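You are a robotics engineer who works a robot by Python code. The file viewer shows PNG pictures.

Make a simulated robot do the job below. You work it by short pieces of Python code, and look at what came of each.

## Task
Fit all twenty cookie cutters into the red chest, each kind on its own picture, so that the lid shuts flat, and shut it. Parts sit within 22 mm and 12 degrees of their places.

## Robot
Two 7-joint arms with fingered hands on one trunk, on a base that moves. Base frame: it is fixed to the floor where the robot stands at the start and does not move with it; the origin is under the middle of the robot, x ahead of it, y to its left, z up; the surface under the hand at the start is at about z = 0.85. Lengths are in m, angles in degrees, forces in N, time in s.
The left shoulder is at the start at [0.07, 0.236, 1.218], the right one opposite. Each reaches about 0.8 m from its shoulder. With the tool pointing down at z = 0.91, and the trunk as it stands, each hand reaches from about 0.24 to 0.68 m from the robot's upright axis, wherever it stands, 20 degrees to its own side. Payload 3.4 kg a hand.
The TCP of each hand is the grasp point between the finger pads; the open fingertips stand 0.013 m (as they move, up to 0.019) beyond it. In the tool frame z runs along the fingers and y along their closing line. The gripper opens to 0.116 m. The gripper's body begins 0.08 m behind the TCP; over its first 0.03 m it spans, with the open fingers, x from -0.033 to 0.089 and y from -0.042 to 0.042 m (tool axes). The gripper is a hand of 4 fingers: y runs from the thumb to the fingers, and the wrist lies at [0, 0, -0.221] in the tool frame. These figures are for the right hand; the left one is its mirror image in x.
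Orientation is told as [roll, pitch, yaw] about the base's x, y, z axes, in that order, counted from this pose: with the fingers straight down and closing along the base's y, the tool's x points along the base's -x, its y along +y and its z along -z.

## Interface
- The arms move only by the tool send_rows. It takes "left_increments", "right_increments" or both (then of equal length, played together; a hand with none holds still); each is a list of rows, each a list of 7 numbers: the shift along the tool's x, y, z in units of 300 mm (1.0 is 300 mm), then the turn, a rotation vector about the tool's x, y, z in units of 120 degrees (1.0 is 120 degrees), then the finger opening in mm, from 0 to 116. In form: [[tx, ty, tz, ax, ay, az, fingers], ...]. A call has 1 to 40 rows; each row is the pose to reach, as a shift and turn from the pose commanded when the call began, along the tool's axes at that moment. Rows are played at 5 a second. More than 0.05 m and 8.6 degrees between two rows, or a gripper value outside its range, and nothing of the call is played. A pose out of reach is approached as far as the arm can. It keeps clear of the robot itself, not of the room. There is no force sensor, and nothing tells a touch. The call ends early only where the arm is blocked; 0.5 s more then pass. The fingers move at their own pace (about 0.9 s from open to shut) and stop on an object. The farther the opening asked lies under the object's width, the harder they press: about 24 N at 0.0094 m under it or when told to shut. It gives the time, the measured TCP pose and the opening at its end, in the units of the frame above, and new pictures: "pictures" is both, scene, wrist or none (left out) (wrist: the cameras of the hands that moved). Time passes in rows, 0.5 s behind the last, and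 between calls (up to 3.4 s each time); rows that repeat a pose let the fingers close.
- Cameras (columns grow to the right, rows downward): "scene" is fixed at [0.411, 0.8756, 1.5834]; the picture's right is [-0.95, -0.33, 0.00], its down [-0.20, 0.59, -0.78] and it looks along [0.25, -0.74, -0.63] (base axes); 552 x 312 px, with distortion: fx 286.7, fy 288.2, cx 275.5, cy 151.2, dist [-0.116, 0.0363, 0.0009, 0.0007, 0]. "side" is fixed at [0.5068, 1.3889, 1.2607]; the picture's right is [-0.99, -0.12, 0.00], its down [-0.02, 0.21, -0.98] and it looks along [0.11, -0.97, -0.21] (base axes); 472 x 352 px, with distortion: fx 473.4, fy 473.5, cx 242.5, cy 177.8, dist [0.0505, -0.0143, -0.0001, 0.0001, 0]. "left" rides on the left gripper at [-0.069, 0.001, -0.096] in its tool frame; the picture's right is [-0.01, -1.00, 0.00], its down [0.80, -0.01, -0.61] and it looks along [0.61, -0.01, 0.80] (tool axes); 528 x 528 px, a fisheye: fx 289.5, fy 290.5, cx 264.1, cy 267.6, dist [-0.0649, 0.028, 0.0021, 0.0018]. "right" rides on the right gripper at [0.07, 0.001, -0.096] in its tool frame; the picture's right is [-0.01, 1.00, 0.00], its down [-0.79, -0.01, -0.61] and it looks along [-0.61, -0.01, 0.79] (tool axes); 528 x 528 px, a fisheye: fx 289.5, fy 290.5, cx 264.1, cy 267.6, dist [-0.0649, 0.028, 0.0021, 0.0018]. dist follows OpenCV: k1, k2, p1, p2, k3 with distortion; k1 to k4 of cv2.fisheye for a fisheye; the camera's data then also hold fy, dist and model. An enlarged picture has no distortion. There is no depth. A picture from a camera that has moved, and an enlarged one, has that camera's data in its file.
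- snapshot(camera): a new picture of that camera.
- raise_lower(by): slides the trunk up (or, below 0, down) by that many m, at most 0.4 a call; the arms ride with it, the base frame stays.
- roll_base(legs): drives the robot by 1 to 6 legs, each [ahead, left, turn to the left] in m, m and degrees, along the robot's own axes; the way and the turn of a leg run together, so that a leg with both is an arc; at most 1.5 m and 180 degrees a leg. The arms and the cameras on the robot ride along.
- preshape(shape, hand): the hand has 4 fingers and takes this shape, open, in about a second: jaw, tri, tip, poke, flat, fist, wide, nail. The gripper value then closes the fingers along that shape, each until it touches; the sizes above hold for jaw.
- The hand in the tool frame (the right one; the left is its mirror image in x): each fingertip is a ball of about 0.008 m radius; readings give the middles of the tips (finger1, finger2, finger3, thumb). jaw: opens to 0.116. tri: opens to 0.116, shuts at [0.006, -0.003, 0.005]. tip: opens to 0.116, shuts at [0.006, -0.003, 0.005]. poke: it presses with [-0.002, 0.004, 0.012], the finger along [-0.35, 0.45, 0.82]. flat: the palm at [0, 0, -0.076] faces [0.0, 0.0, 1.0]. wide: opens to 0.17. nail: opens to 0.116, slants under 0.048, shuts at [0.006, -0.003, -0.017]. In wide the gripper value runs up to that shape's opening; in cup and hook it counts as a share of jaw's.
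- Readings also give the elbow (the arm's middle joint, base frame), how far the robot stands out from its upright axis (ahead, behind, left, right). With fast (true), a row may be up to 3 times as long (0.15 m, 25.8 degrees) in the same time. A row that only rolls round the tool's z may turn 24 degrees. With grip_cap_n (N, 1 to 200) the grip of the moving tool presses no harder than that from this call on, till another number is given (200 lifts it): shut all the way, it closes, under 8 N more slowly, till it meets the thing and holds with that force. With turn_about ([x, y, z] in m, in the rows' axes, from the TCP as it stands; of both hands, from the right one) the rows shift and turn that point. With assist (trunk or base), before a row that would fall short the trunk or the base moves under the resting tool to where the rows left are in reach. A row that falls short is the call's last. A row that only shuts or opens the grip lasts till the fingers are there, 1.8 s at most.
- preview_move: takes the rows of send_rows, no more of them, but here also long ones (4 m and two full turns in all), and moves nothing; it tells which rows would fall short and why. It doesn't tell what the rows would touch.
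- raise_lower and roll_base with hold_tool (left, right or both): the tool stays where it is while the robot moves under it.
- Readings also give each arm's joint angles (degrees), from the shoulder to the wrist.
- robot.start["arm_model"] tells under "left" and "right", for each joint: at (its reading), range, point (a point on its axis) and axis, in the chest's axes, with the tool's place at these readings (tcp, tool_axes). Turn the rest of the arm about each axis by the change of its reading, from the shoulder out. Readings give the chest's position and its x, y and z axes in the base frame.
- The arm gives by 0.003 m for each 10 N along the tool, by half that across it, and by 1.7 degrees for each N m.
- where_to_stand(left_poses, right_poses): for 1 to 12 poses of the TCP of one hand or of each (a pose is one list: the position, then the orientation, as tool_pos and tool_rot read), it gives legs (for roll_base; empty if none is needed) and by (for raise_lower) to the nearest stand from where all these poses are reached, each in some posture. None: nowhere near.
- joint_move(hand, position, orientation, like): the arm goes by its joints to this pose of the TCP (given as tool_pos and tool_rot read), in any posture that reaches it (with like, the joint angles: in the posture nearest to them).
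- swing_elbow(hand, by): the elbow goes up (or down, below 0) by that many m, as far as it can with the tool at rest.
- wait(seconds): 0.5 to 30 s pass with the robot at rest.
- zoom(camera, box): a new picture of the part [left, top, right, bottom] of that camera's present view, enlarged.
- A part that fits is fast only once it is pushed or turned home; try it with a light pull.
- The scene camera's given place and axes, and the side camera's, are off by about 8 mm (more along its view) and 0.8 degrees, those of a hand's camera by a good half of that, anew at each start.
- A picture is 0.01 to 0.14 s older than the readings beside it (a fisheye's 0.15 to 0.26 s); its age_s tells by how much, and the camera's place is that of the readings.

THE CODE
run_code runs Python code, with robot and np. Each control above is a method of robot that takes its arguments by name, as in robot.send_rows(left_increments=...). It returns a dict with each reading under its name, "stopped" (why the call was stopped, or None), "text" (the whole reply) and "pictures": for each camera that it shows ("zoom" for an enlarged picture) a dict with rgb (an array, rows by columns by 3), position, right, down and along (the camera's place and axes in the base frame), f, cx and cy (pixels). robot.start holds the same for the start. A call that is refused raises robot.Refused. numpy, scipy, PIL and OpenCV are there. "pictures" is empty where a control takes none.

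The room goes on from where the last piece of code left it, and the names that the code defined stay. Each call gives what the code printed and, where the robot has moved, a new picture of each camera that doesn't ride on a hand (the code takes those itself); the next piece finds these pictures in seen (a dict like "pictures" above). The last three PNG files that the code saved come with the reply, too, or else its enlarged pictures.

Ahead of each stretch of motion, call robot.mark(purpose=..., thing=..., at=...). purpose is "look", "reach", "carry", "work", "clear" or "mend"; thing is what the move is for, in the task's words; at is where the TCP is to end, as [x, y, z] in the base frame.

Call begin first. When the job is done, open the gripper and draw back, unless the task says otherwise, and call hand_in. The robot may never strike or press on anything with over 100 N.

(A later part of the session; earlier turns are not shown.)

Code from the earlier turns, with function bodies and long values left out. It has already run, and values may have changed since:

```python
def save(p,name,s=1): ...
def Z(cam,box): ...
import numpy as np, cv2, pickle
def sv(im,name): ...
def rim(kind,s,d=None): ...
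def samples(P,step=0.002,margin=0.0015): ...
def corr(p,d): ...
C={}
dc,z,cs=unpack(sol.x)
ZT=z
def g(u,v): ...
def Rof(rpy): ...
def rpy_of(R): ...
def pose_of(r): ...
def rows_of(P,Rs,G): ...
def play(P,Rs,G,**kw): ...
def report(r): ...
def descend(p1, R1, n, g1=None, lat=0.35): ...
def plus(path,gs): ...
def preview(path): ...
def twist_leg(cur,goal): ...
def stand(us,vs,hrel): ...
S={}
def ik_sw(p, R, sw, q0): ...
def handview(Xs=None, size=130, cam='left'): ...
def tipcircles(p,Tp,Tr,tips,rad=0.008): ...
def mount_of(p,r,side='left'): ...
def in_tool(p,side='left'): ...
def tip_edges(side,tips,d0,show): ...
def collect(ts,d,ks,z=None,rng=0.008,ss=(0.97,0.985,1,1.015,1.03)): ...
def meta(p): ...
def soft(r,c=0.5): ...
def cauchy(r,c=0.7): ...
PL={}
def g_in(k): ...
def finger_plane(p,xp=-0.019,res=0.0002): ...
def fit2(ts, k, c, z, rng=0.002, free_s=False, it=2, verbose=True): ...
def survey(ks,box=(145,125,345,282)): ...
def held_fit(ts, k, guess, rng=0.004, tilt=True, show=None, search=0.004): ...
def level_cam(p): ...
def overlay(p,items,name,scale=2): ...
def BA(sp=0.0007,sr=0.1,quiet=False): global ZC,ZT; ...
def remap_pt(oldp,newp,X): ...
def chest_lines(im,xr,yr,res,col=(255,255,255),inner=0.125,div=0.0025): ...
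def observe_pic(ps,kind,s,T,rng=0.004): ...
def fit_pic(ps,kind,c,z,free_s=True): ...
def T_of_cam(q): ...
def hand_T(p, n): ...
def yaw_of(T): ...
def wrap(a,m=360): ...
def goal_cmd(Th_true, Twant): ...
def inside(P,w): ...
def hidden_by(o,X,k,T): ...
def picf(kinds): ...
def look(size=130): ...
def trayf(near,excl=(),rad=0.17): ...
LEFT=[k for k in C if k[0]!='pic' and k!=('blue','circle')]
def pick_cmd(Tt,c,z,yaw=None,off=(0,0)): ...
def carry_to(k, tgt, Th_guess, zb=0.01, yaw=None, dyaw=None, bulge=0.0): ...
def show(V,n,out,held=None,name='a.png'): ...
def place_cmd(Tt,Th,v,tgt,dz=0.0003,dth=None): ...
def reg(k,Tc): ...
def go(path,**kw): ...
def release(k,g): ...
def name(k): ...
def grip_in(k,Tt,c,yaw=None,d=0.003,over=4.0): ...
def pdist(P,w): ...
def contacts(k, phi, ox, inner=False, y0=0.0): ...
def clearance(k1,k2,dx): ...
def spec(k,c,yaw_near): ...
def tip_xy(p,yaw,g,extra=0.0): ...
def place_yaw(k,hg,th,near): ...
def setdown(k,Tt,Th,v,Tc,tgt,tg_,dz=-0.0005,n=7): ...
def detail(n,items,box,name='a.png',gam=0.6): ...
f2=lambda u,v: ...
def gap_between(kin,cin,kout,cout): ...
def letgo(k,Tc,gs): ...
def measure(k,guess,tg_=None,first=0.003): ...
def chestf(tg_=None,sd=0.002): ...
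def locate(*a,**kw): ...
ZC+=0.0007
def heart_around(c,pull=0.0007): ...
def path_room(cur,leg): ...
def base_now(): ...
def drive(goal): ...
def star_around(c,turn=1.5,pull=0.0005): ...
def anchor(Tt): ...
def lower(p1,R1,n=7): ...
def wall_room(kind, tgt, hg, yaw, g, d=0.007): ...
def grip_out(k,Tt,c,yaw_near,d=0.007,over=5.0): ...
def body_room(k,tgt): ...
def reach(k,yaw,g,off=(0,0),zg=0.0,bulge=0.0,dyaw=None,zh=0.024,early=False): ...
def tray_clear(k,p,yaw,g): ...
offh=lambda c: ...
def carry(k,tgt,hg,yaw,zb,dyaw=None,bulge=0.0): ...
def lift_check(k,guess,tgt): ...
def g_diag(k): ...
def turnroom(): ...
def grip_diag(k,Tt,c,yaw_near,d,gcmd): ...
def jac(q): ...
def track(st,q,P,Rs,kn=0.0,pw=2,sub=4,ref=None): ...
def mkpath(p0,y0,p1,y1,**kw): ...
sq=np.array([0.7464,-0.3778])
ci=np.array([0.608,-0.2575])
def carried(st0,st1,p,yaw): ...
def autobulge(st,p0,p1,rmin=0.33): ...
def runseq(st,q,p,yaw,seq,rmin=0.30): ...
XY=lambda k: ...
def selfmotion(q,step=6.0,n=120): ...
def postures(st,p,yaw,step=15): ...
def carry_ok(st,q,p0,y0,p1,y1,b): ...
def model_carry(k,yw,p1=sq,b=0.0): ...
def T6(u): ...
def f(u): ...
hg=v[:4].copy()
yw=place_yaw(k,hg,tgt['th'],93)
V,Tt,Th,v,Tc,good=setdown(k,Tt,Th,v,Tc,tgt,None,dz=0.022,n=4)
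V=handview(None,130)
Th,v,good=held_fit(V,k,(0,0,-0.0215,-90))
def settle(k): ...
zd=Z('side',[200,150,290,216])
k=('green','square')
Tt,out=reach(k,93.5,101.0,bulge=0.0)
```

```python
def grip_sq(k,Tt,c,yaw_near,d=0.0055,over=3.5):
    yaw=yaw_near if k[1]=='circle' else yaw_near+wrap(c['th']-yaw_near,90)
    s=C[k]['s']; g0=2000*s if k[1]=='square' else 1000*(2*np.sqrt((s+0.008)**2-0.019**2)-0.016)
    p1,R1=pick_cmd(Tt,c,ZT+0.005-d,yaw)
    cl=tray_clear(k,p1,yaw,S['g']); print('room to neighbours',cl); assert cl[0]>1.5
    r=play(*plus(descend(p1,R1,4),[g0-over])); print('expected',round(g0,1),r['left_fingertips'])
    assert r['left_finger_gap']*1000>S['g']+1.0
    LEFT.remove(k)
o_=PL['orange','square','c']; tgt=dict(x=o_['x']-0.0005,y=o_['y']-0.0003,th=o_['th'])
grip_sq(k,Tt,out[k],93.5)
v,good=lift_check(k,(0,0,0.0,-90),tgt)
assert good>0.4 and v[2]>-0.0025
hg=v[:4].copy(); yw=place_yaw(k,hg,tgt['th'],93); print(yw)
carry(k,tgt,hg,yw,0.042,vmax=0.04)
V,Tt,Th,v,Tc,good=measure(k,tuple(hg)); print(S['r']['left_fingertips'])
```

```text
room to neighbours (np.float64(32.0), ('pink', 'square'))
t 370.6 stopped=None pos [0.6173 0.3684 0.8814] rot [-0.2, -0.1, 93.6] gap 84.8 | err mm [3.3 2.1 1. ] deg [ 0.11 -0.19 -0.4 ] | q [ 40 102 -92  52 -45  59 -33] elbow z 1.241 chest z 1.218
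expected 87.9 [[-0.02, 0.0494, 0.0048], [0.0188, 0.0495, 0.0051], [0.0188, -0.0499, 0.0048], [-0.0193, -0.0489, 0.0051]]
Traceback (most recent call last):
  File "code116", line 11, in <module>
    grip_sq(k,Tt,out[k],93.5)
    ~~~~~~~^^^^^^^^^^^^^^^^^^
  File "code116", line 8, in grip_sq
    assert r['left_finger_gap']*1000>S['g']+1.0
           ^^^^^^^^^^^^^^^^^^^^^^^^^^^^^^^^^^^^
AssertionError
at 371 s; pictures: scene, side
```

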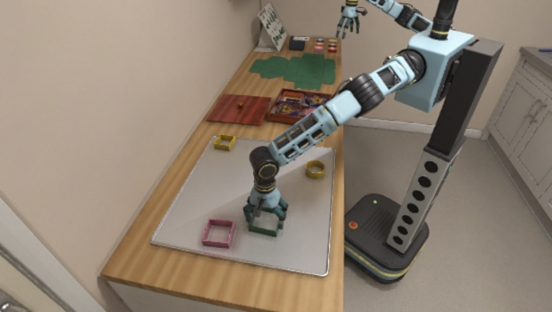

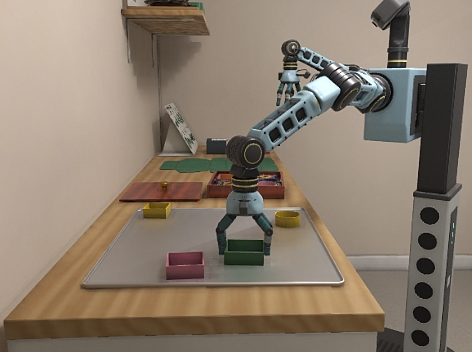

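```python
V=handview(None,130); Th,v,good=held_fit(V,k,(0,0,0.002,-90))
im=overlay(V[-1],[(corr(level_cam(V[-1]),dc['left']),k,Th,(0,255,255))],None); sv(im[0:800,100:1000],'a.png')
print(S['g'])
```

```text
held ('green', 'square') xyz mm [-0.6  0.3  1.6] yaw -89.8 tilt 0.3 0.4 good 0.79
84.3747688497953
at 371 s; pictures: a.png
```

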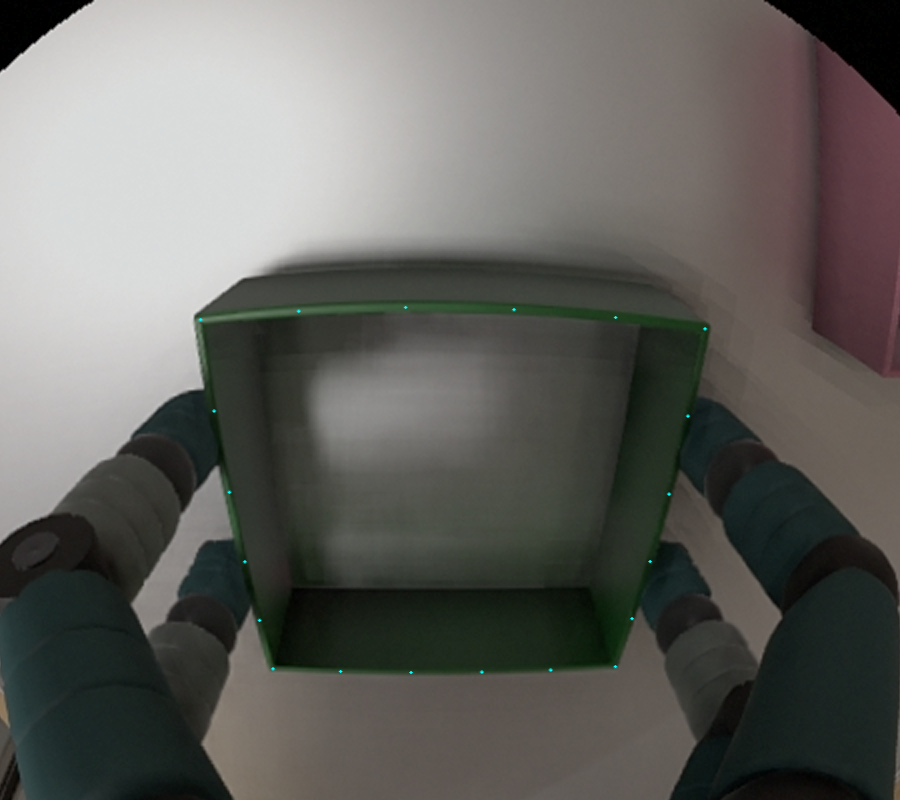

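```python
LEFT.remove(k); z0=v[2]
v,good=lift_check(k,(0,0,0.0015,-90),tgt); print(S['r']['left_fingertips'])
assert good>0.4 and v[2]>z0-0.0008
hg=v[:4].copy(); yw=place_yaw(k,hg,tgt['th'],93); print(yw)
carry(k,tgt,hg,yw,0.042,vmax=0.04)
V,Tt,Th,v,Tc,good=measure(k,tuple(hg)); print(S['r']['left_fingertips'])
```

```text
t 371.9 stopped=None pos [0.6165 0.3684 0.9018] rot [-0.1, -0.1, 93.6] gap 85.6 | err mm [2.5 2.1 1.4] deg [ 0.11 -0.09 -0.4 ] | q [ 39 105 -89  54 -47  61 -32] elbow z 1.252 chest z 1.218
held ('green', 'square') xyz mm [-0.5  0.1  2.1] yaw -89.9 tilt 0.3 -0.2 good 0.79
[[-0.0189, 0.0507, 0.0054], [0.0191, 0.0511, 0.005], [0.0188, -0.0499, 0.0048], [-0.019, -0.0502, 0.005]]
92.78779950949843
t 379.0 stopped=None pos [ 0.7445 -0.3754  0.9315] rot [-0.4, -0.1, 92.6] gap 84.7 | err mm [-1.9  1.2  1.4] deg [ 0.12 -0.39 -0.19] | q [  67   15  -55   54 -125   98   59] elbow z 1.128 chest z 1.218
t 379.5 stopped=None pos [ 0.7445 -0.3753  0.9315] rot [-0.4, -0.1, 92.6] gap 86.2 | err mm [-1.9  1.3  1.4] deg [ 0.12 -0.39 -0.19] | q [  67   15  -55   54 -125   98   59] elbow z 1.128 chest z 1.218
held ('green', 'square') xyz mm [-0.5  0.4  1. ] yaw -89.7 tilt -0.1 -1.1 good 0.74
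 hand true - commanded mm [-1.5  1.8  0.4] yaw -0.18
   (pic, circle) [-0.  -0.1] deg -0.0 good 9 of 12, 96 all; (pic, square) [-0.1 -0. ] deg -0.0 good 52 of 52, 140 all; (blue, circle, c) [-0.1  0.4] deg -0.0 good 43 of 43, 96 all; (orange, circle, c) [-0.3  0.6] deg 0.0 good 39 of 43, 96 all; (green, circle, c) [-0.   0.3] deg 0.0 good 43 of 43, 96 all; (yellow, star, c) [-0. -0.] deg -0.0 good 46 of 47, 50 all; (pink, star, c) [-0.1 -0.1] deg -0.1 good 57 of 58, 80 all; (pink, heart, c) [-3.2 -0.2] deg -1.0 good 15 of 15, 64 all; (green, heart, c) [1.  1.7] deg -2.3 good 45 of 45, 92 all; (green, star, c) [-0.1 -0.1] deg -0.1 good 66 of 75, 110 all; (orange, star, c) [-0.1  0.1] deg -0.2 good 82 of 89, 140 all; (blue, star, c) [ 1.4 -1.1] deg -0.3 good 92 of 100, 170 all; (orange, heart, c) [ 0.  -2.3] deg 0.6 good 72 of 72, 120 all; (blue, heart, c) [ 0.1 -0.1] deg 0.1 good 83 of 83, 148 all; (pink, circle, c) [-0.2  0.2] deg -0.0 good 45 of 45, 96 all; (blue, square, c) [-0.1  0.2] deg -0.0 good 59 of 59, 204 all; (orange, square, c) [-0.1 -0. ] deg -0.1 good 93 of 93, 184 all
held rim in base [ 0.7445 -0.3754  0.9315] yaw 2.9 above seat mm 41.3
[[-0.019, 0.0508, 0.0051], [0.0189, 0.0513, 0.0056], [0.0188, -0.0499, 0.0048], [-0.019, -0.0502, 0.005]]
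at 380 s; pictures: scene, side, a.png
```

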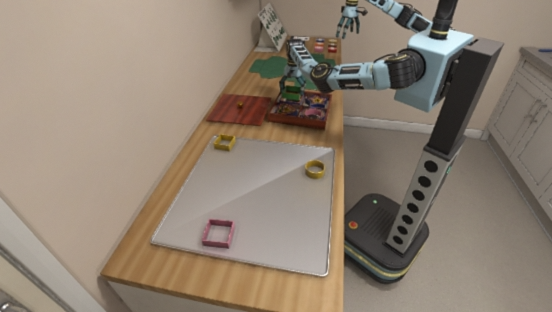

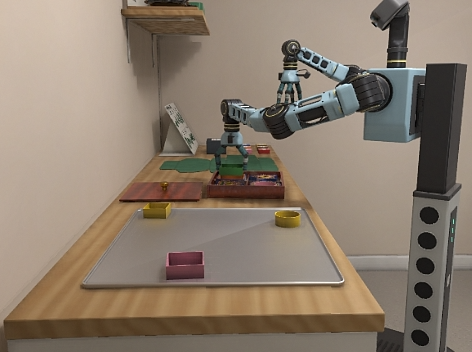

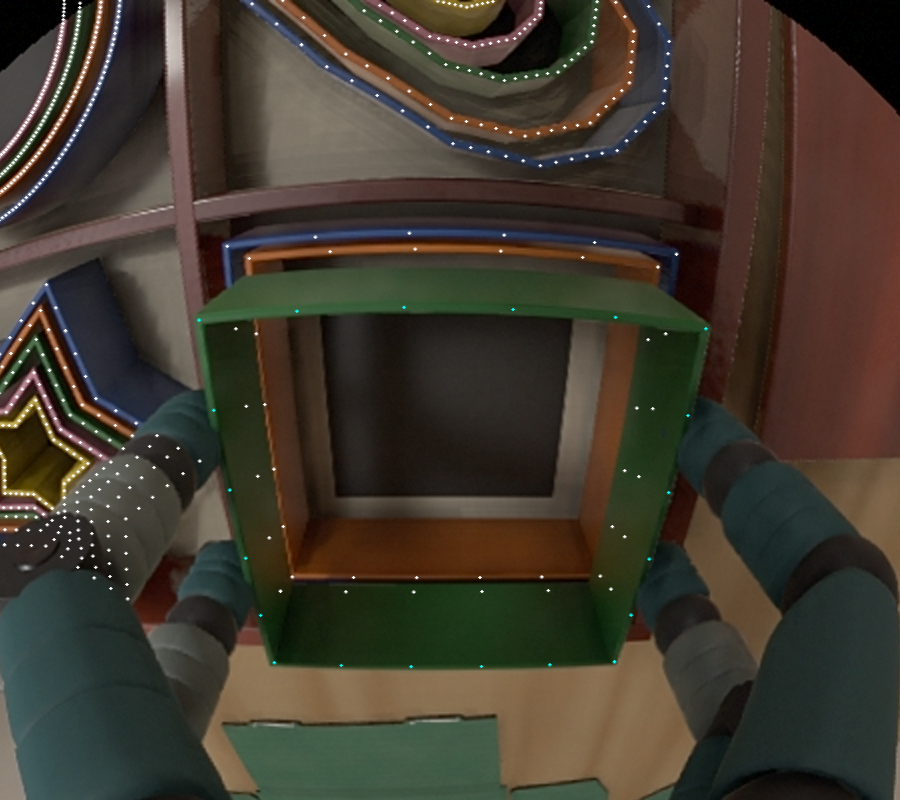

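```python
V,Tt,Th,v,Tc,good=setdown(k,Tt,Th,v,Tc,tgt,None,dz=0.0198,n=4)
gp=gap_between(k,dict(x=Tc[0,3],y=Tc[1,3],th=yaw_of(Tc)),('orange','square'),o_); print('gap',gp)
assert gp>0.5 and Tc[2,3]-ZC<0.0225
reg(k,Tc); robot.mark(purpose='clear',thing=name(k),at=[float(a) for a in S['p']+[0,0,0.03]])
play([S['p']],[S['R']],[95.5]); print(S['r']['left_fingertips'])
Tt=settle(k)
zd=Z('side',[200,150,290,216]); save(zd,'c.png',2)
```

```text
move mm [  1.8  -2.1 -21.5] turn -0.01
t 381.2 stopped=None pos [ 0.7456 -0.3764  0.9086] rot [-0.4, -0.1, 92.6] gap 84.4 | err mm [-2.5  2.4 -0.1] deg [ 0.12 -0.39 -0.18] | q [  66   15  -56   52 -126   95   58] elbow z 1.117 chest z 1.218
t 381.7 stopped=None pos [ 0.7456 -0.3764  0.9086] rot [-0.4, -0.1, 92.6] gap 84.6 | err mm [-2.5  2.4 -0.1] deg [ 0.12 -0.39 -0.18] | q [  66   15  -56   52 -126   95   58] elbow z 1.117 chest z 1.218
held ('green', 'square') xyz mm [-0.7  0.5  1.2] yaw -89.7 tilt -0.1 -1.1 good 0.85
 hand true - commanded mm [-2.8  2.5 -0.1] yaw -0.17
   (pic, circle) [ 0. -0.] deg -0.0 good 7 of 7, 96 all; (pic, square) [-0.1 -0. ] deg -0.1 good 87 of 87, 140 all; (blue, circle, c) [-0.2  0.3] deg -0.0 good 32 of 32, 96 all; (orange, circle, c) [-0.3  0.5] deg 0.0 good 30 of 30, 96 all; (green, circle, c) [-0.1  0.2] deg 0.0 good 28 of 28, 96 all; (yellow, star, c) [-0.1 -0. ] deg -0.1 good 40 of 41, 50 all; (pink, star, c) [-0.2  0.1] deg -0.2 good 54 of 55, 80 all; (pink, heart, c) [-3.2 -0.2] deg -1.7 good 7 of 7, 64 all; (green, heart, c) [1.  1.6] deg -2.1 good 29 of 29, 92 all; (green, star, c) [-0.1 -0. ] deg 0.0 good 60 of 71, 110 all; (orange, star, c) [-0.1  0.1] deg -0.0 good 69 of 81, 140 all; (blue, star, c) [ 1.3 -1.2] deg -0.2 good 82 of 93, 170 all; (orange, heart, c) [ 0.1 -2.4] deg 0.6 good 57 of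 57, 120 all; (blue, heart, c) [ 0.1 -0.2] deg 0.1 good 70 of 70, 148 all; (pink, circle, c) [-0.   0.2] deg -0.0 good 25 of 25, 96 all; (blue, square, c) [-0.   0.1] deg -0.0 good 60 of 61, 204 all; (orange, square, c) [-0.  0.] deg 0.0 good 49 of 50, 184 all
held rim in base [ 0.7449 -0.377   0.9098] yaw 2.9 above seat mm 19.6
off target mm [-1.4  0.2] deg -0.0
gap 1.0403754326712564
t 382.6 stopped=None pos [ 0.7456 -0.3764  0.9087] rot [-0.4, -0.1, 92.6] gap 96.0 | err mm [-2.5  2.4  0. ] deg [ 0.12 -0.39 -0.18] | q [  66   15  -56   52 -126   95   58] elbow z 1.117 chest z 1.218
[[-0.019, 0.0556, 0.0052], [0.019, 0.0562, 0.0053], [0.0189, -0.0556, 0.0053], [-0.0185, -0.0546, 0.0054]]
 hand true - commanded mm [-2.8  2.5  0.1] yaw -0.18
   (pic, circle) [-0. -0.] deg 0.0 good 9 of 9, 96 all; (pic, square) [-0.1 -0. ] deg -0.0 good 109 of 109, 140 all; (blue, circle, c) [-0.2  0.4] deg 0.0 good 33 of 33, 96 all; (orange, circle, c) [-0.3  0.5] deg 0.0 good 30 of 30, 96 all; (green, circle, c) [-0.1  0.2] deg 0.0 good 28 of 28, 96 all; (yellow, star, c) [-0.1 -0. ] deg -0.0 good 38 of 41, 50 all; (pink, star, c) [-0.2  0. ] deg -0.1 good 54 of 55, 80 all; (pink, heart, c) [-3.2 -0.2] deg -1.5 good 6 of 6, 64 all; (green, heart, c) [1.1 1.7] deg -2.1 good 29 of 29, 92 all; (green, star, c) [-0.1  0. ] deg -0.0 good 61 of 71, 110 all; (orange, star, c) [-0.1  0.1] deg -0.0 good 67 of 80, 140 all; (blue, star, c) [ 1.3 -1.2] deg -0.2 good 84 of 92, 170 all; (orange, heart, c) [ 0.1 -2.4] deg 0.6 good 57 of 57, 120 all; (blue, heart, c) [ 0.2 -0.2] deg 0.1 good 70 of 70, 148 all; (pink, circle, c) [-0.1  0.2] deg 0.0 good 24 of 25, 96 all; (blue, square, c) [0. 0.] deg -0.0 good 193 of 199, 204 all; (orange, square, c) [ 0. -0.] deg 0.0 good 174 of 181, 184 all; (green, square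, c) [0.3 0.9] deg -0.8 good 100 of 159, 164 all
('blue', 'square', 'c') 0.7467 -0.3781 3.1
('orange', 'square', 'c') 0.7468 -0.3769 2.9
('green', 'square', 'c') 0.7452 -0.3761 2.1
at 383 s; pictures: scene, side, a.png, b.png, c.png
```

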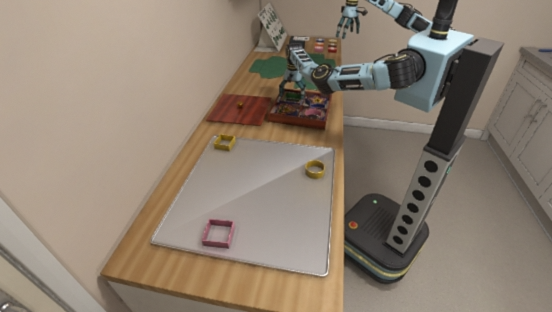

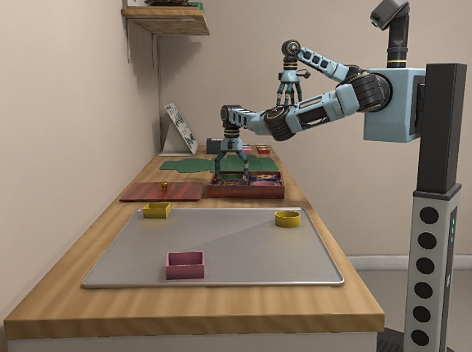

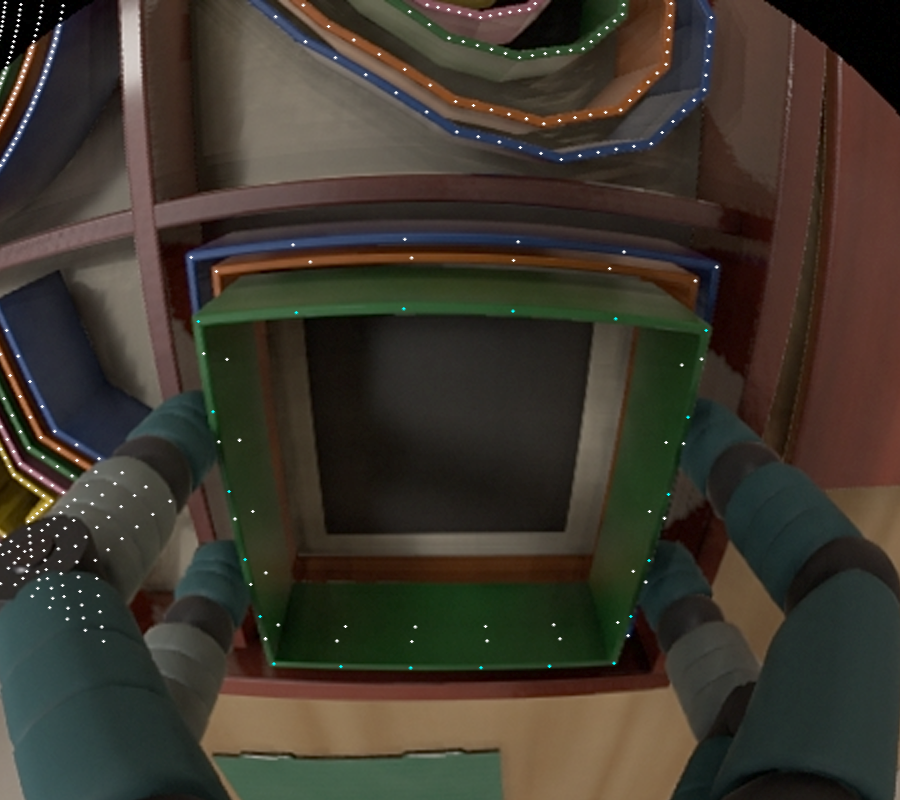

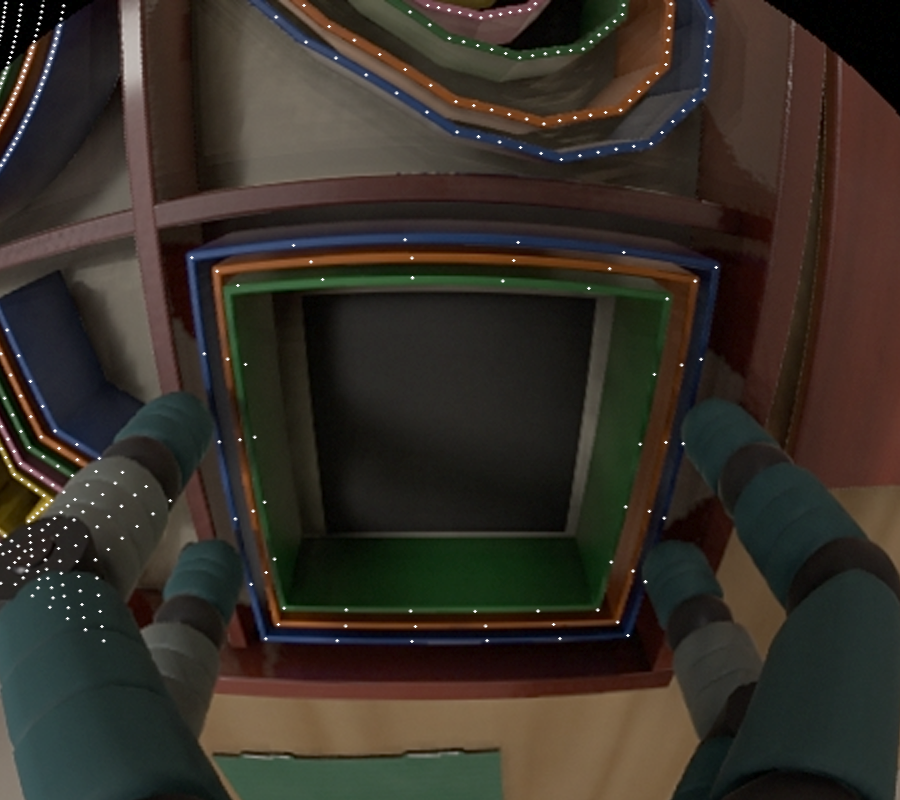

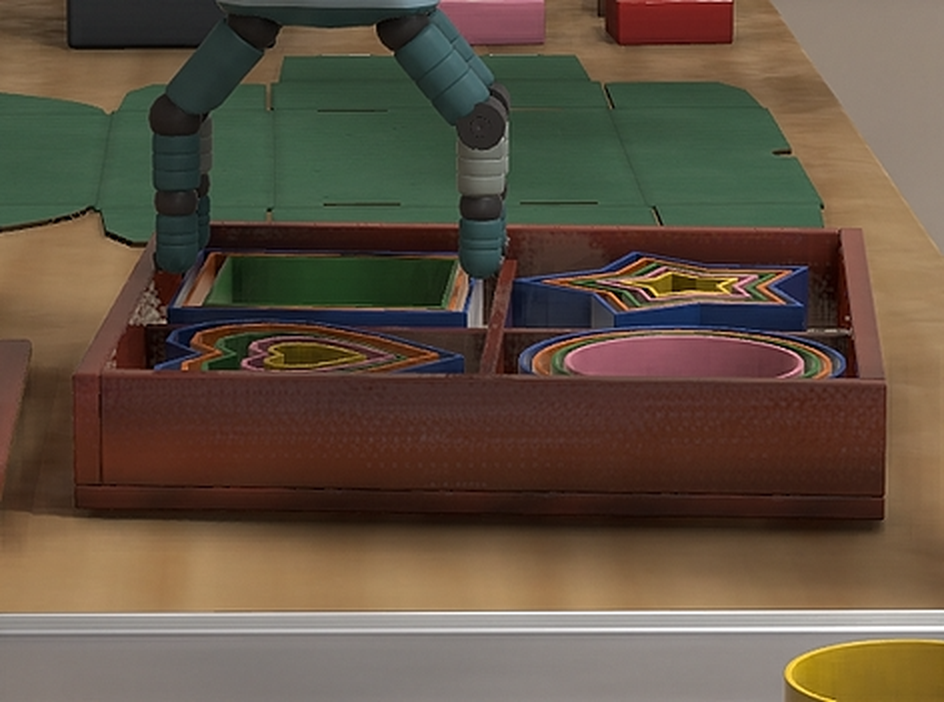

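```python
PL['green','square','c']['new']=True
k=('yellow','circle'); C[k].update(x=0.5228,y=0.0937)
bn=base_now(); st=(bn[0],bn[1],bn[2],1.217)
b=autobulge(st,S['p'],XY(k),0.33); print(b, runseq(np.array(st),np.array(S['r']['left_joint angles']),S['p'],93,[(XY(k),0.885,93),(ci,0.90,93)],0.33)[0])
Tt,out=reach(k,93.0,78.0,bulge=b); print(out[k])
```

```text
-0.0 [([27, 128, -78, 131, -88, 37, 36], 17, 8, 4, 0), ([38, 44, -46, 112, -122, 104, 79], 17, 8, 6, 0)]
t 387.7 stopped=None pos [0.5255 0.0968 0.9072] rot [-0.1, -0.1, 92.5] gap 78.0 | err mm [ 2.7  3.1 -0.2] deg [ 0.1 -0.1 -0.5] | q [ 31 131 -78 132 -84  40  33] elbow z 1.360 chest z 1.220
t 388.2 stopped=None pos [0.5256 0.0968 0.9072] rot [-0.1, -0.1, 92.5] gap 78.0 | err mm [ 2.8  3.1 -0.2] deg [ 0.1 -0.1 -0.5] | q [ 31 131 -78 132 -84  40  33] elbow z 1.360 chest z 1.220
 hand true - commanded mm [ 0.8  2.7 -0.7] yaw -0.35
   (yellow, circle) [-0.2  0.5] deg 0.0 good 96 of 96, 96 all
[[-0.0191, 0.0459, 0.0043], [0.0189, 0.0468, 0.0045], [0.0179, -0.0472, 0.0049], [-0.0184, -0.0462, 0.0045]]
{'x': np.float64(0.5226226055939345), 'y': np.float64(0.09419144438802579), 'th': np.float64(1.0466075569011627e-06)}
at 388 s; pictures: scene, side, a.png
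```

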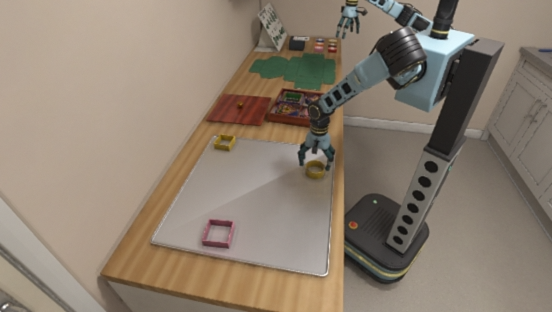

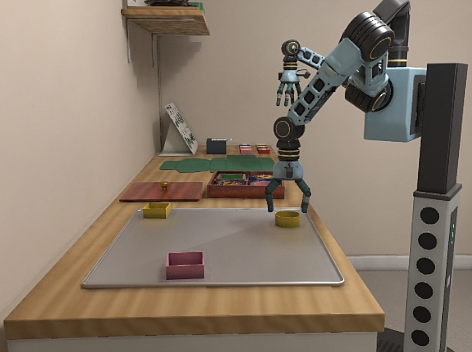

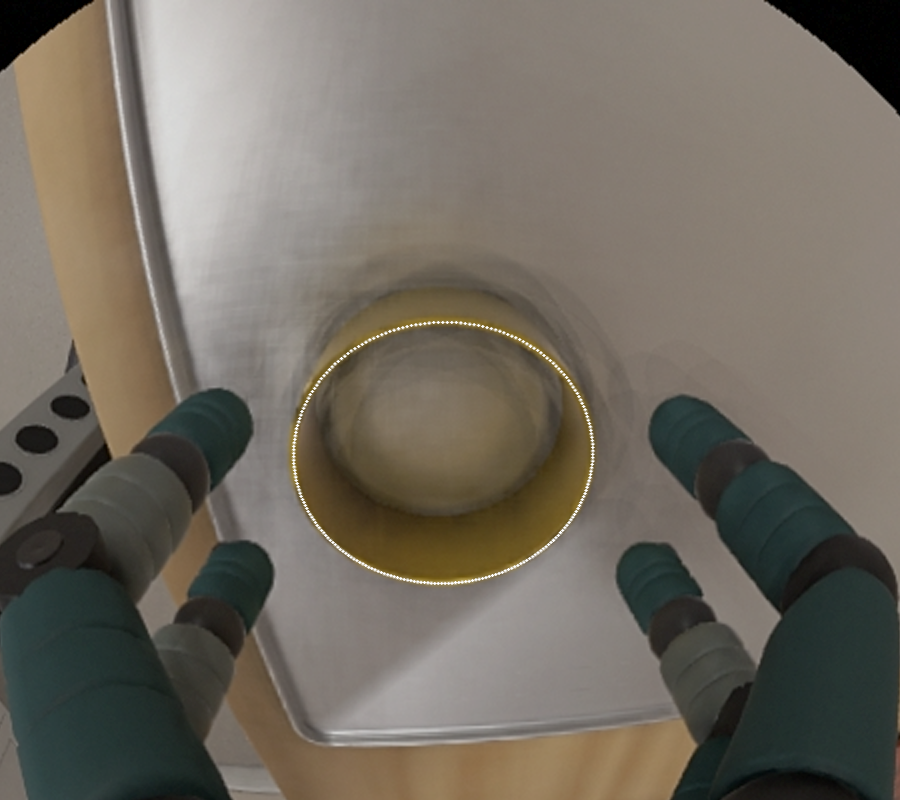

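```python
def grip_sq(k,Tt,c,yaw_near,d=0.006,over=5.0):
    yaw=None if k[1]=='circle' else yaw_near+wrap(c['th']-yaw_near,90)
    s=C[k]['s']; g0=2000*s if k[1]=='square' else 1000*(2*np.sqrt((s+0.008)**2-0.019**2)-0.016)
    p1,R1=pick_cmd(Tt,c,ZT+0.005-d,yaw)
    cl=tray_clear(k,p1,yaw_near,S['g']); assert cl[0]>1.5
    r=play(*plus(descend(p1,R1,4),[g0-over])); print('expected',round(g0,1),r['left_fingertips'])
    LEFT.remove(k)
o_=PL['pink','circle','c']; tgt=dict(x=o_['x']-0.0001,y=o_['y']+0.0002,th=0.0); print(tgt)
grip_sq(k,Tt,out[k],93)
v,good=lift_check(k,(0,0,0.0,0),tgt); print(S['r']['left_fingertips'])
assert good>0.4 and v[2]>-0.0015
hg=v[:4].copy()
carry(k,tgt,hg,93.0,0.036,vmax=0.04)
V,Tt,Th,v,Tc,good=measure(k,tuple(hg)); print(S['r']['left_fingertips'])
```

```text
{'x': np.float64(0.6081180929700604), 'y': np.float64(-0.25735809304220486), 'th': 0.0}
t 390.7 stopped=None pos [0.5225 0.0948 0.8832] rot [-0.1, -0.1, 92.5] gap 59.1 | err mm [0.7 3.3 0.1] deg [ 0.1 -0.1 -0.5] | q [ 29 127 -79 131 -90  37  37] elbow z 1.347 chest z 1.220
expected 63.3 [[-0.0199, 0.0375, 0.0056], [0.0187, 0.0378, 0.0043], [0.0192, -0.0366, 0.0046], [-0.0199, -0.0364, 0.0051]]
t 392.0 stopped=None pos [0.5225 0.0948 0.9023] rot [-0.2, -0.1, 92.5] gap 59.7 | err mm [ 0.7  3.3 -0.8] deg [ 0.11 -0.19 -0.5 ] | q [ 31 131 -78 133 -86  40  34] elbow z 1.355 chest z 1.218
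held ('yellow', 'circle') xyz mm [-0.5  0.6  0.3] yaw -0.0 tilt -0.2 0.5 good 0.84
[[-0.0199, 0.0375, 0.0056], [0.0185, 0.0389, 0.0053], [0.0192, -0.0366, 0.0046], [-0.0199, -0.0364, 0.0051]]
t 396.6 stopped=None pos [ 0.6086 -0.2568  0.925 ] rot [-0.2, -0.1, 92.5] gap 59.3 | err mm [-0.1  0.  -1. ] deg [ 0.11 -0.19 -0.5 ] | q [  47   49  -53  114 -114  102   83] elbow z 1.096 chest z 1.217
t 397.1 stopped=None pos [ 0.6087 -0.2567  0.9249] rot [-0.2, -0.1, 92.5] gap 59.3 | err mm [ 0.   0.1 -1.1] deg [ 0.11 -0.19 -0.5 ] | q [  47   49  -53  114 -114  102   83] elbow z 1.096 chest z 1.217
held ('yellow', 'circle') xyz mm [-0.7  0.5  0.7] yaw 0.0 tilt 0.5 -0.2 good 0.91
 hand true - commanded mm [-0.8  1.1 -1.4] yaw -0.19
   (pic, circle) [-0.1 -0.1] deg -0.0 good 5 of 5, 96 all; (pic, square) [0. 0.] deg -0.0 good 1 of 8, 140 all; (blue, circle, c) [-0.   0.1] deg -0.0 good 45 of 48, 96 all; (orange, circle, c) [-0.1  0. ] deg -0.0 good 40 of 40, 96 all; (green, circle, c) [-0.   0.1] deg 0.0 good 40 of 40, 96 all; (yellow, star, c) [-0.1 -0.2] deg -0.1 good 46 of 50, 50 all; (pink, star, c) [-0.3  0.2] deg -0.1 good 76 of 78, 80 all; (yellow, heart, c) [0.3 0.1] deg 0.1 good 34 of 34, 34 all; (pink, heart, c) [-2.9 -0.2] deg -1.1 good 43 of 48, 64 all; (green, heart, c) [1.1 1.9] deg -2.2 good 58 of 66, 92 all; (green, star, c) [-0.3  0.1] deg -0.3 good 79 of 87, 110 all; (orange, star, c) [-0.1 -0. ] deg 0.0 good 119 of 140, 140 all; (blue, star, c) [ 1.3 -0.9] deg -0.4 good 133 of 168, 170 all; (orange, heart, c) [ 0.3 -2.1] deg 0.6 good 70 of 74, 120 all; (blue, heart, c) [0.4 0.4] deg 0.0 good 84 of 92, 148 all; (pink, circle, c) [-0.1  0.2] deg -0.0 good 38 of 39, 96 all; (blue, square, c) [-0.7 -0.3] deg 0.2 good 43 of 62, 204 all; (orange, square, c) [-0.1  0.2]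 deg 0.0 good 34 of 54, 184 all; (green, square, c) [0.1 0.3] deg 0.9 good 35 of 42, 164 all
held rim in base [ 0.6074 -0.2564  0.9252] yaw 92.8 above seat mm 35.0
[[-0.0199, 0.0375, 0.0056], [0.0185, 0.0381, 0.0033], [0.0192, -0.0366, 0.0046], [-0.0179, -0.0369, 0.0051]]
at 397 s; pictures: scene, side, a.png
```

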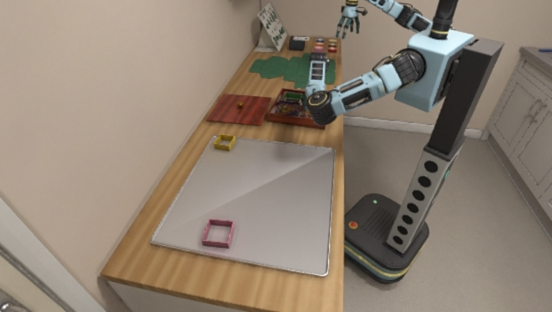

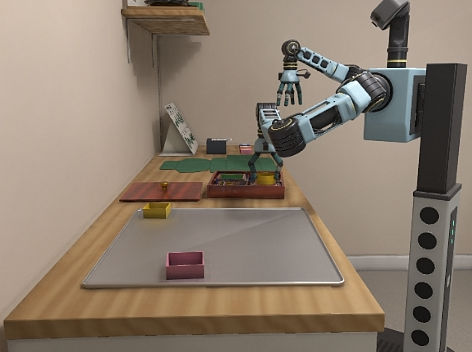

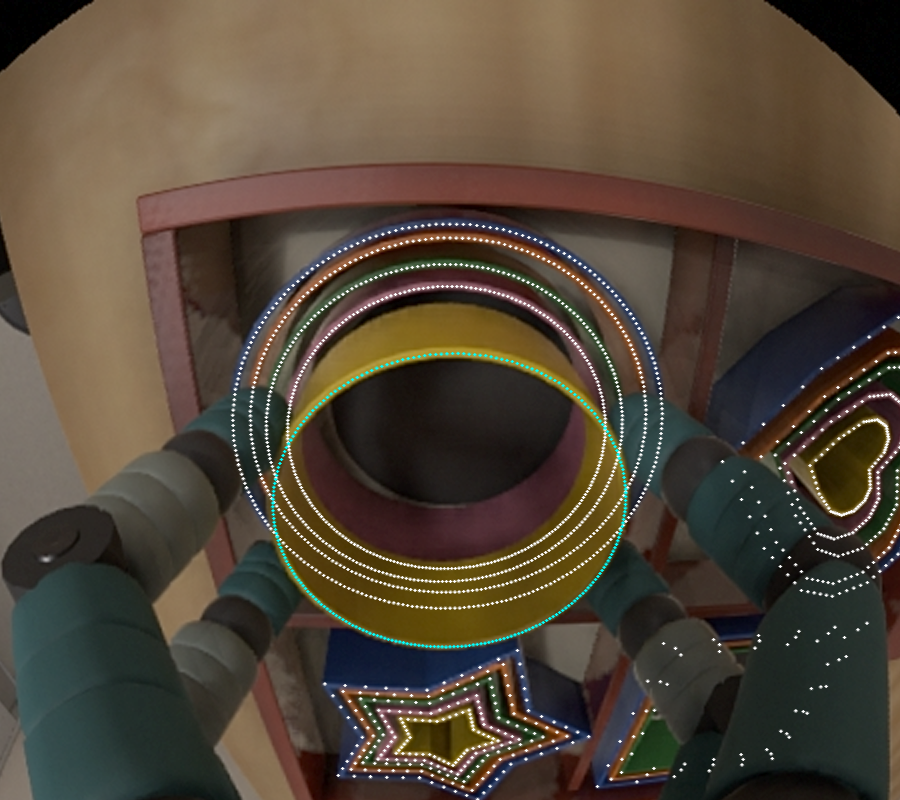

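```python
V,Tt,Th,v,Tc,good=setdown(k,Tt,Th,v,Tc,tgt,None,dz=0.0148,n=4)
assert np.hypot(Tc[0,3]-tgt['x'],Tc[1,3]-tgt['y'])<0.0025 and Tc[2,3]-ZC<0.018
reg(k,Tc); robot.mark(purpose='clear',thing=name(k),at=[float(a) for a in S['p']+[0,0,0.03]])
play([S['p']]*2,[S['R']]*2,[71.0]*2); print(S['r']['left_fingertips'])
Tt=settle(k)
zd=Z('side',[200,150,290,216]); save(zd,'c.png',2)
```

```text
move mm [  0.9  -1.  -20.2] turn 0
t 398.2 stopped=None pos [ 0.6098 -0.2555  0.9061] rot [-0.4, -0.1, 92.7] gap 59.3 | err mm [0.3 2.3 0.3] deg [ 0.12 -0.39 -0.3 ] | q [  45   49  -54  113 -116  100   82] elbow z 1.091 chest z 1.217
t 398.7 stopped=None pos [ 0.6094 -0.2561  0.9059] rot [-0.4, -0.1, 92.7] gap 59.3 | err mm [-0.1  1.7  0.1] deg [ 0.12 -0.39 -0.3 ] | q [  45   49  -54  112 -116  100   82] elbow z 1.091 chest z 1.217
held ('yellow', 'circle') xyz mm [-0.8  0.5  0.6] yaw -0.0 tilt 0.6 0.0 good 0.96
 hand true - commanded mm [-1.1  2.2 -0.4] yaw -0.23
   (pic, circle) [-0.2 -0.1] deg 0.0 good 20 of 21, 96 all; (pic, square) [-0.  0.] deg -0.0 good 3 of 9, 140 all; (blue, circle, c) [0.1 0. ] deg -0.0 good 67 of 68, 96 all; (orange, circle, c) [ 0.1 -0. ] deg 0.0 good 36 of 37, 96 all; (green, circle, c) [0.1 0.1] deg 0.0 good 40 of 42, 96 all; (yellow, star, c) [-0.1  0. ] deg -0.0 good 46 of 50, 50 all; (pink, star, c) [-0.3  0.2] deg 0.0 good 68 of 74, 80 all; (yellow, heart, c) [ 0.3 -0. ] deg 0.0 good 28 of 31, 34 all; (pink, heart, c) [-3.1 -0.4] deg -0.9 good 41 of 43, 64 all; (green, heart, c) [1.  1.7] deg -2.2 good 50 of 53, 92 all; (green, star, c) [-0.3  0.1] deg -0.3 good 73 of 82, 110 all; (orange, star, c) [-0.2  0. ] deg -0.0 good 122 of 139, 140 all; (blue, star, c) [ 1.3 -0.9] deg -0.2 good 133 of 163, 170 all; (orange, heart, c) [ 0.4 -2.3] deg 0.5 good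 58 of 63, 120 all; (blue, heart, c) [0.4 0.1] deg -0.0 good 66 of 71, 148 all; (pink, circle, c) [-0.   0.2] deg 0.0 good 17 of 17, 96 all; (blue, square, c) [-0.8 -0.1] deg 0.3 good 30 of 51, 204 all; (orange, square, c) [-0.2  0.2] deg 0.1 good 41 of 45, 184 all; (green, square, c) [0.  0.3] deg 1.1 good 35 of 37, 164 all
held rim in base [ 0.608  -0.2564  0.906 ] yaw 92.8 above seat mm 15.7
off target mm [-0.2  1. ] deg 0
t 399.9 stopped=None pos [ 0.6094 -0.2563  0.906 ] rot [-0.2, -0.1, 92.6] gap 70.8 | err mm [-0.1  1.5  0.2] deg [ 0.11 -0.19 -0.4 ] | q [  45   49  -54  112 -116  100   82] elbow z 1.089 chest z 1.217
[[-0.0188, 0.0426, 0.0046], [0.0188, 0.0429, 0.0047], [0.0194, -0.0423, 0.0048], [-0.0177, -0.0431, 0.0046]]
 hand true - commanded mm [-1.   1.7 -0.9] yaw -0.26
   (pic, square) [-0.  0.] deg 0.0 good 3 of 9, 140 all; (blue, circle, c) [0.1 0.1] deg 0.0 good 70 of 75, 96 all; (orange, circle, c) [0.2 0.2] deg -0.0 good 66 of 68, 96 all; (green, circle, c) [0.2 0.1] deg -0.0 good 79 of 84, 96 all; (yellow, star, c) [-0. -0.] deg -0.0 good 44 of 50, 50 all; (pink, star, c) [-0.3  0.2] deg -0.1 good 58 of 69, 80 all; (yellow, heart, c) [0.3 0.1] deg 0.1 good 28 of 30, 34 all; (pink, heart, c) [-3.2 -0.3] deg -0.6 good 41 of 42, 64 all; (green, heart, c) [1.  1.8] deg -2.0 good 51 of 54, 92 all; (green, star, c) [-0.3  0.1] deg -0.2 good 75 of 82, 110 all; (orange, star, c) [-0.1 -0. ] deg -0.1 good 105 of 140, 140 all; (blue, star, c) [ 1.3 -0.8] deg -0.2 good 123 of 159, 170 all; (orange, heart, c) [ 0.3 -2.2] deg 0.3 good 58 of 63, 120 all; (blue, heart, c) [0.4 0.2] deg 0.0 good 66 of 69, 148 all; (pink, circle, c) [0.1 0.2] deg -0.0 good 95 of 95, 96 all; (blue, square, c) [-0.9 -0.1] deg 0.2 good 39 of 52, 204 all; (orange, square, c) [-0.1  0.4] deg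 -0.2 good 42 of 48, 184 all; (green, square, c) [0.1 0.4] deg 0.9 good 37 of 40, 164 all; (yellow, circle, c) [-0.1 -0.1] deg 0.0 good 96 of 96, 96 all
('blue', 'circle', 'c') 0.609 -0.258 0.0
('orange', 'circle', 'c') 0.609 -0.2561 0.0
('green', 'circle', 'c') 0.6079 -0.2573 0.0
('pink', 'circle', 'c') 0.6083 -0.2574 -0.0
('yellow', 'circle', 'c') 0.6078 -0.2565 0.0
at 400 s; pictures: scene, side, a.png, b.png, c.png
```

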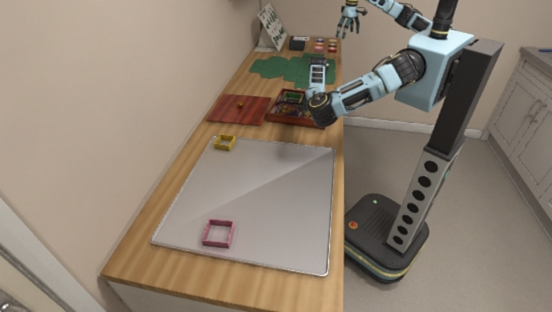

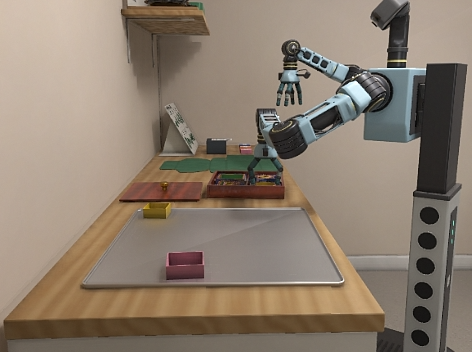

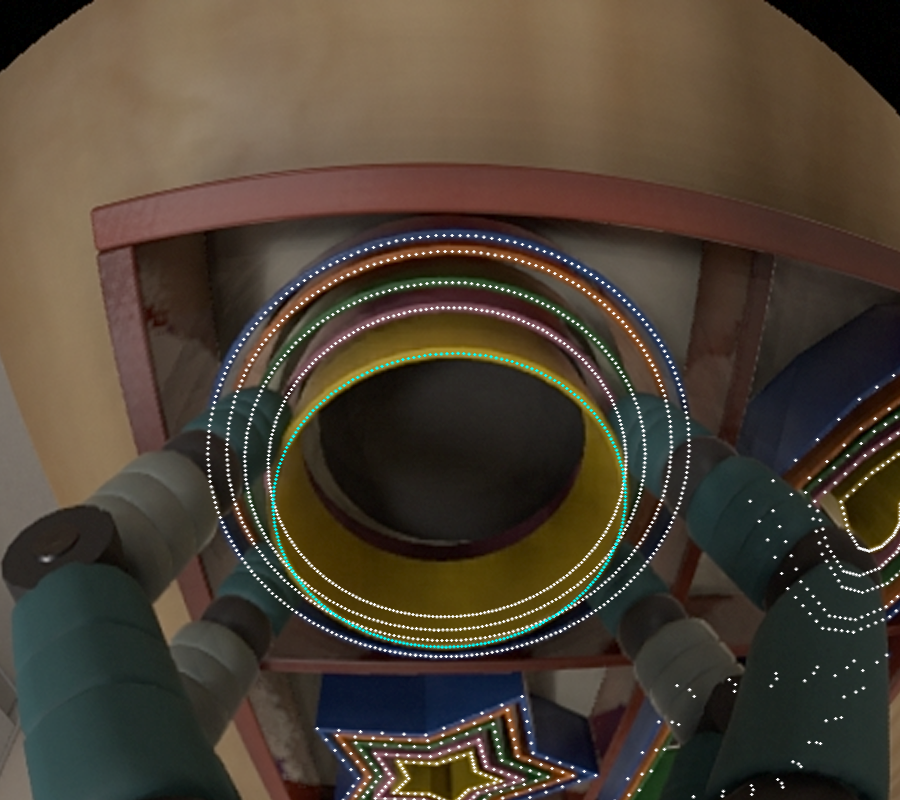

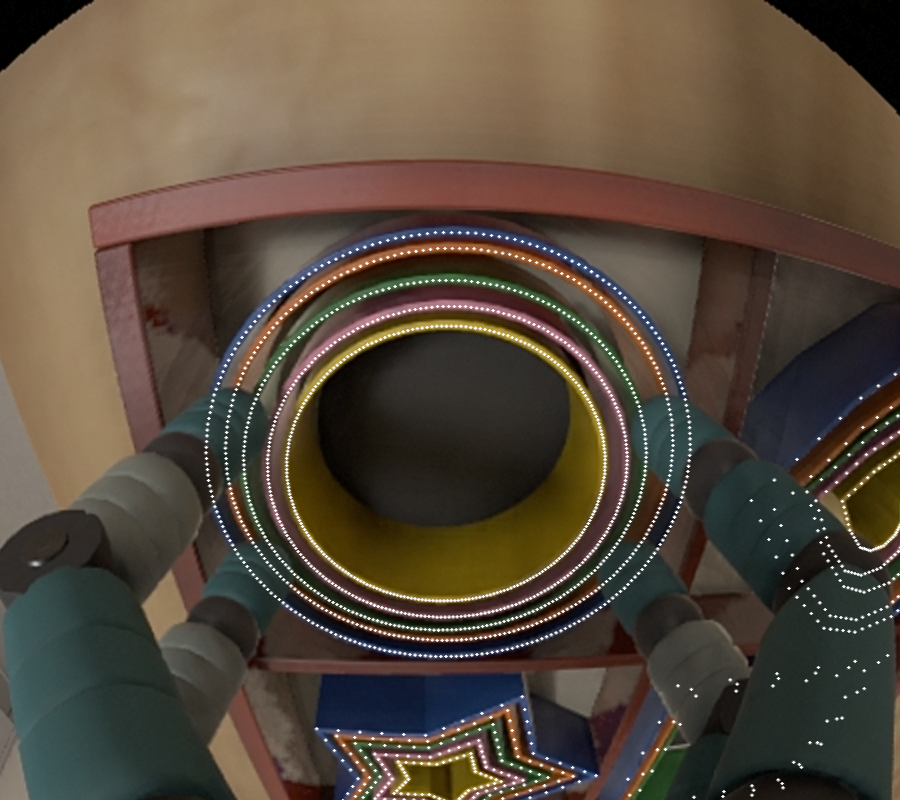

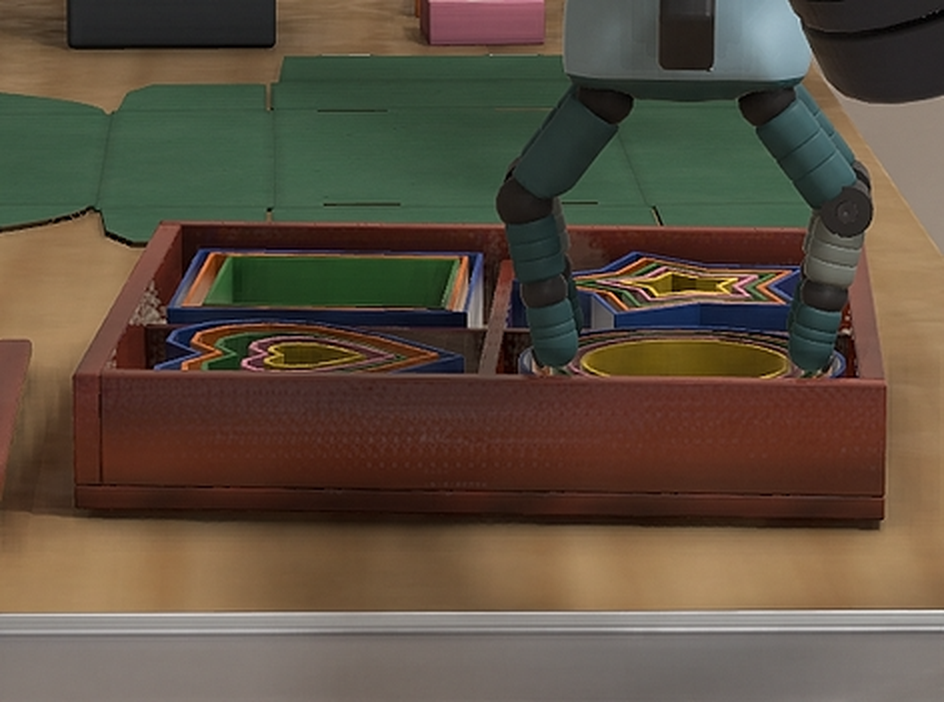

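```python
q_now=np.array(S['r']['left_joint angles']); bn=base_now(); st=np.r_[bn,1.217]
seq2=[(XY(('pink','square')),0.883,102.5),(sq,0.903,93),(XY(('yellow','square')),0.883,93.5),(sq,0.903,93)]
for u,v_,h in [(-0.05,0.04,-55),(-0.055,0.045,-52),(-0.04,0.045,-60),(-0.05,0.05,-55),(-0.06,0.05,-50),(-0.04,0.055,-60)]:
    s1=np.r_[stand(u,v_,h),1.217]; p,yaw=carried(st,s1,[0.609,-0.256,0.935],93)
    q=track(st,q_now,[np.array([0.609,-0.256,0.935])],[Rof([0,0,93])])[0][-1]
    print((u,v_,h),'room',path_room(bn,twist_leg(bn,s1[:3])).min(),'hand after drive',p.round(2),round(yaw))
    for r_ in runseq(s1,q,p,yaw,seq2,0.33)[0]: print('    ',r_)
```

```text
(-0.05, 0.04, -55) room 0.029 hand after drive [ 0.6  -0.25  0.94] 73
     ([75, 107, -134, 35, -36, 65, -28], 12, 12, 6, 0)
     ([65, 15, -47, 42, -132, 94, 66], 19, 8, 6, 0)
     ([38, 65, -28, 49, -113, 87, 23], 8, 11, 6, 0)
     ([65, 15, -47, 42, -133, 94, 66], 7, 11, 6, 0)
(-0.055, 0.045, -52) room 0.028 hand after drive [ 0.61 -0.23  0.94] 76
     ([69, 103, -131, 35, -32, 64, -28], 12, 12, 6, 0)
     ([68, 11, -51, 37, -129, 92, 64], 14, 10, 6, 0)
     ([47, 62, -36, 45, -113, 86, 22], 9, 13, 6, 0)
     ([68, 11, -51, 37, -130, 92, 64], 8, 13, 6, 0)
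(-0.04, 0.045, -60) room 0.027 hand after drive [ 0.59 -0.26  0.94] 68
     ([76, 117, -129, 44, -44, 63, -23], 11, 12, 6, 0)
     ([64, 19, -45, 43, -133, 94, 67], 23, 8, 6, 0)
     ([26, 72, -23, 54, -106, 84, 27], 8, 11, 6, 0)
     ([64, 19, -44, 43, -133, 94, 67], 7, 11, 6, 0)
(-0.05, 0.05, -55) room 0.029 hand after drive [ 0.6  -0.24  0.94] 73
     ([71, 109, -128, 41, -39, 63, -25], 11, 12, 6, 0)
     ([68, 12, -49, 35, -131, 92, 64], 15, 9, 6, 0)
     ([41, 65, -32, 48, -112, 86, 24], 9, 13, 6, 0)
     ([68, 12, -49, 35, -131, 92, 64], 8, 13, 6, 0)
(-0.06, 0.05, -50) room 0.03 hand after drive [ 0.61 -0.22  0.94] 78
     ([60, 100, -125, 35, -29, 64, -28], 13, 12, 6, 0)
     ([71, 7, -54, 29, -128, 89, 62], 14, 10, 6, 0)
     ([52, 58, -40, 41, -115, 86, 21], 10, 14, 6, 0)
     ([71, 6, -53, 29, -128, 89, 62], 9, 14, 6, 0)
(-0.04, 0.055, -60) room 0.027 hand after drive [ 0.58 -0.25  0.94] 68
     ([73, 118, -126, 48, -45, 61, -21], 10, 12, 6, 0)
     ([67, 16, -45, 36, -133, 92, 65], 22, 8, 6, 0)
     ([29, 71, -24, 53, -107, 85, 28], 9, 12, 6, 0)
     ([67, 16, -45, 36, -133, 92, 65], 8, 12, 6, 0)
at 400 s; pictures: none, as the robot has not moved
```

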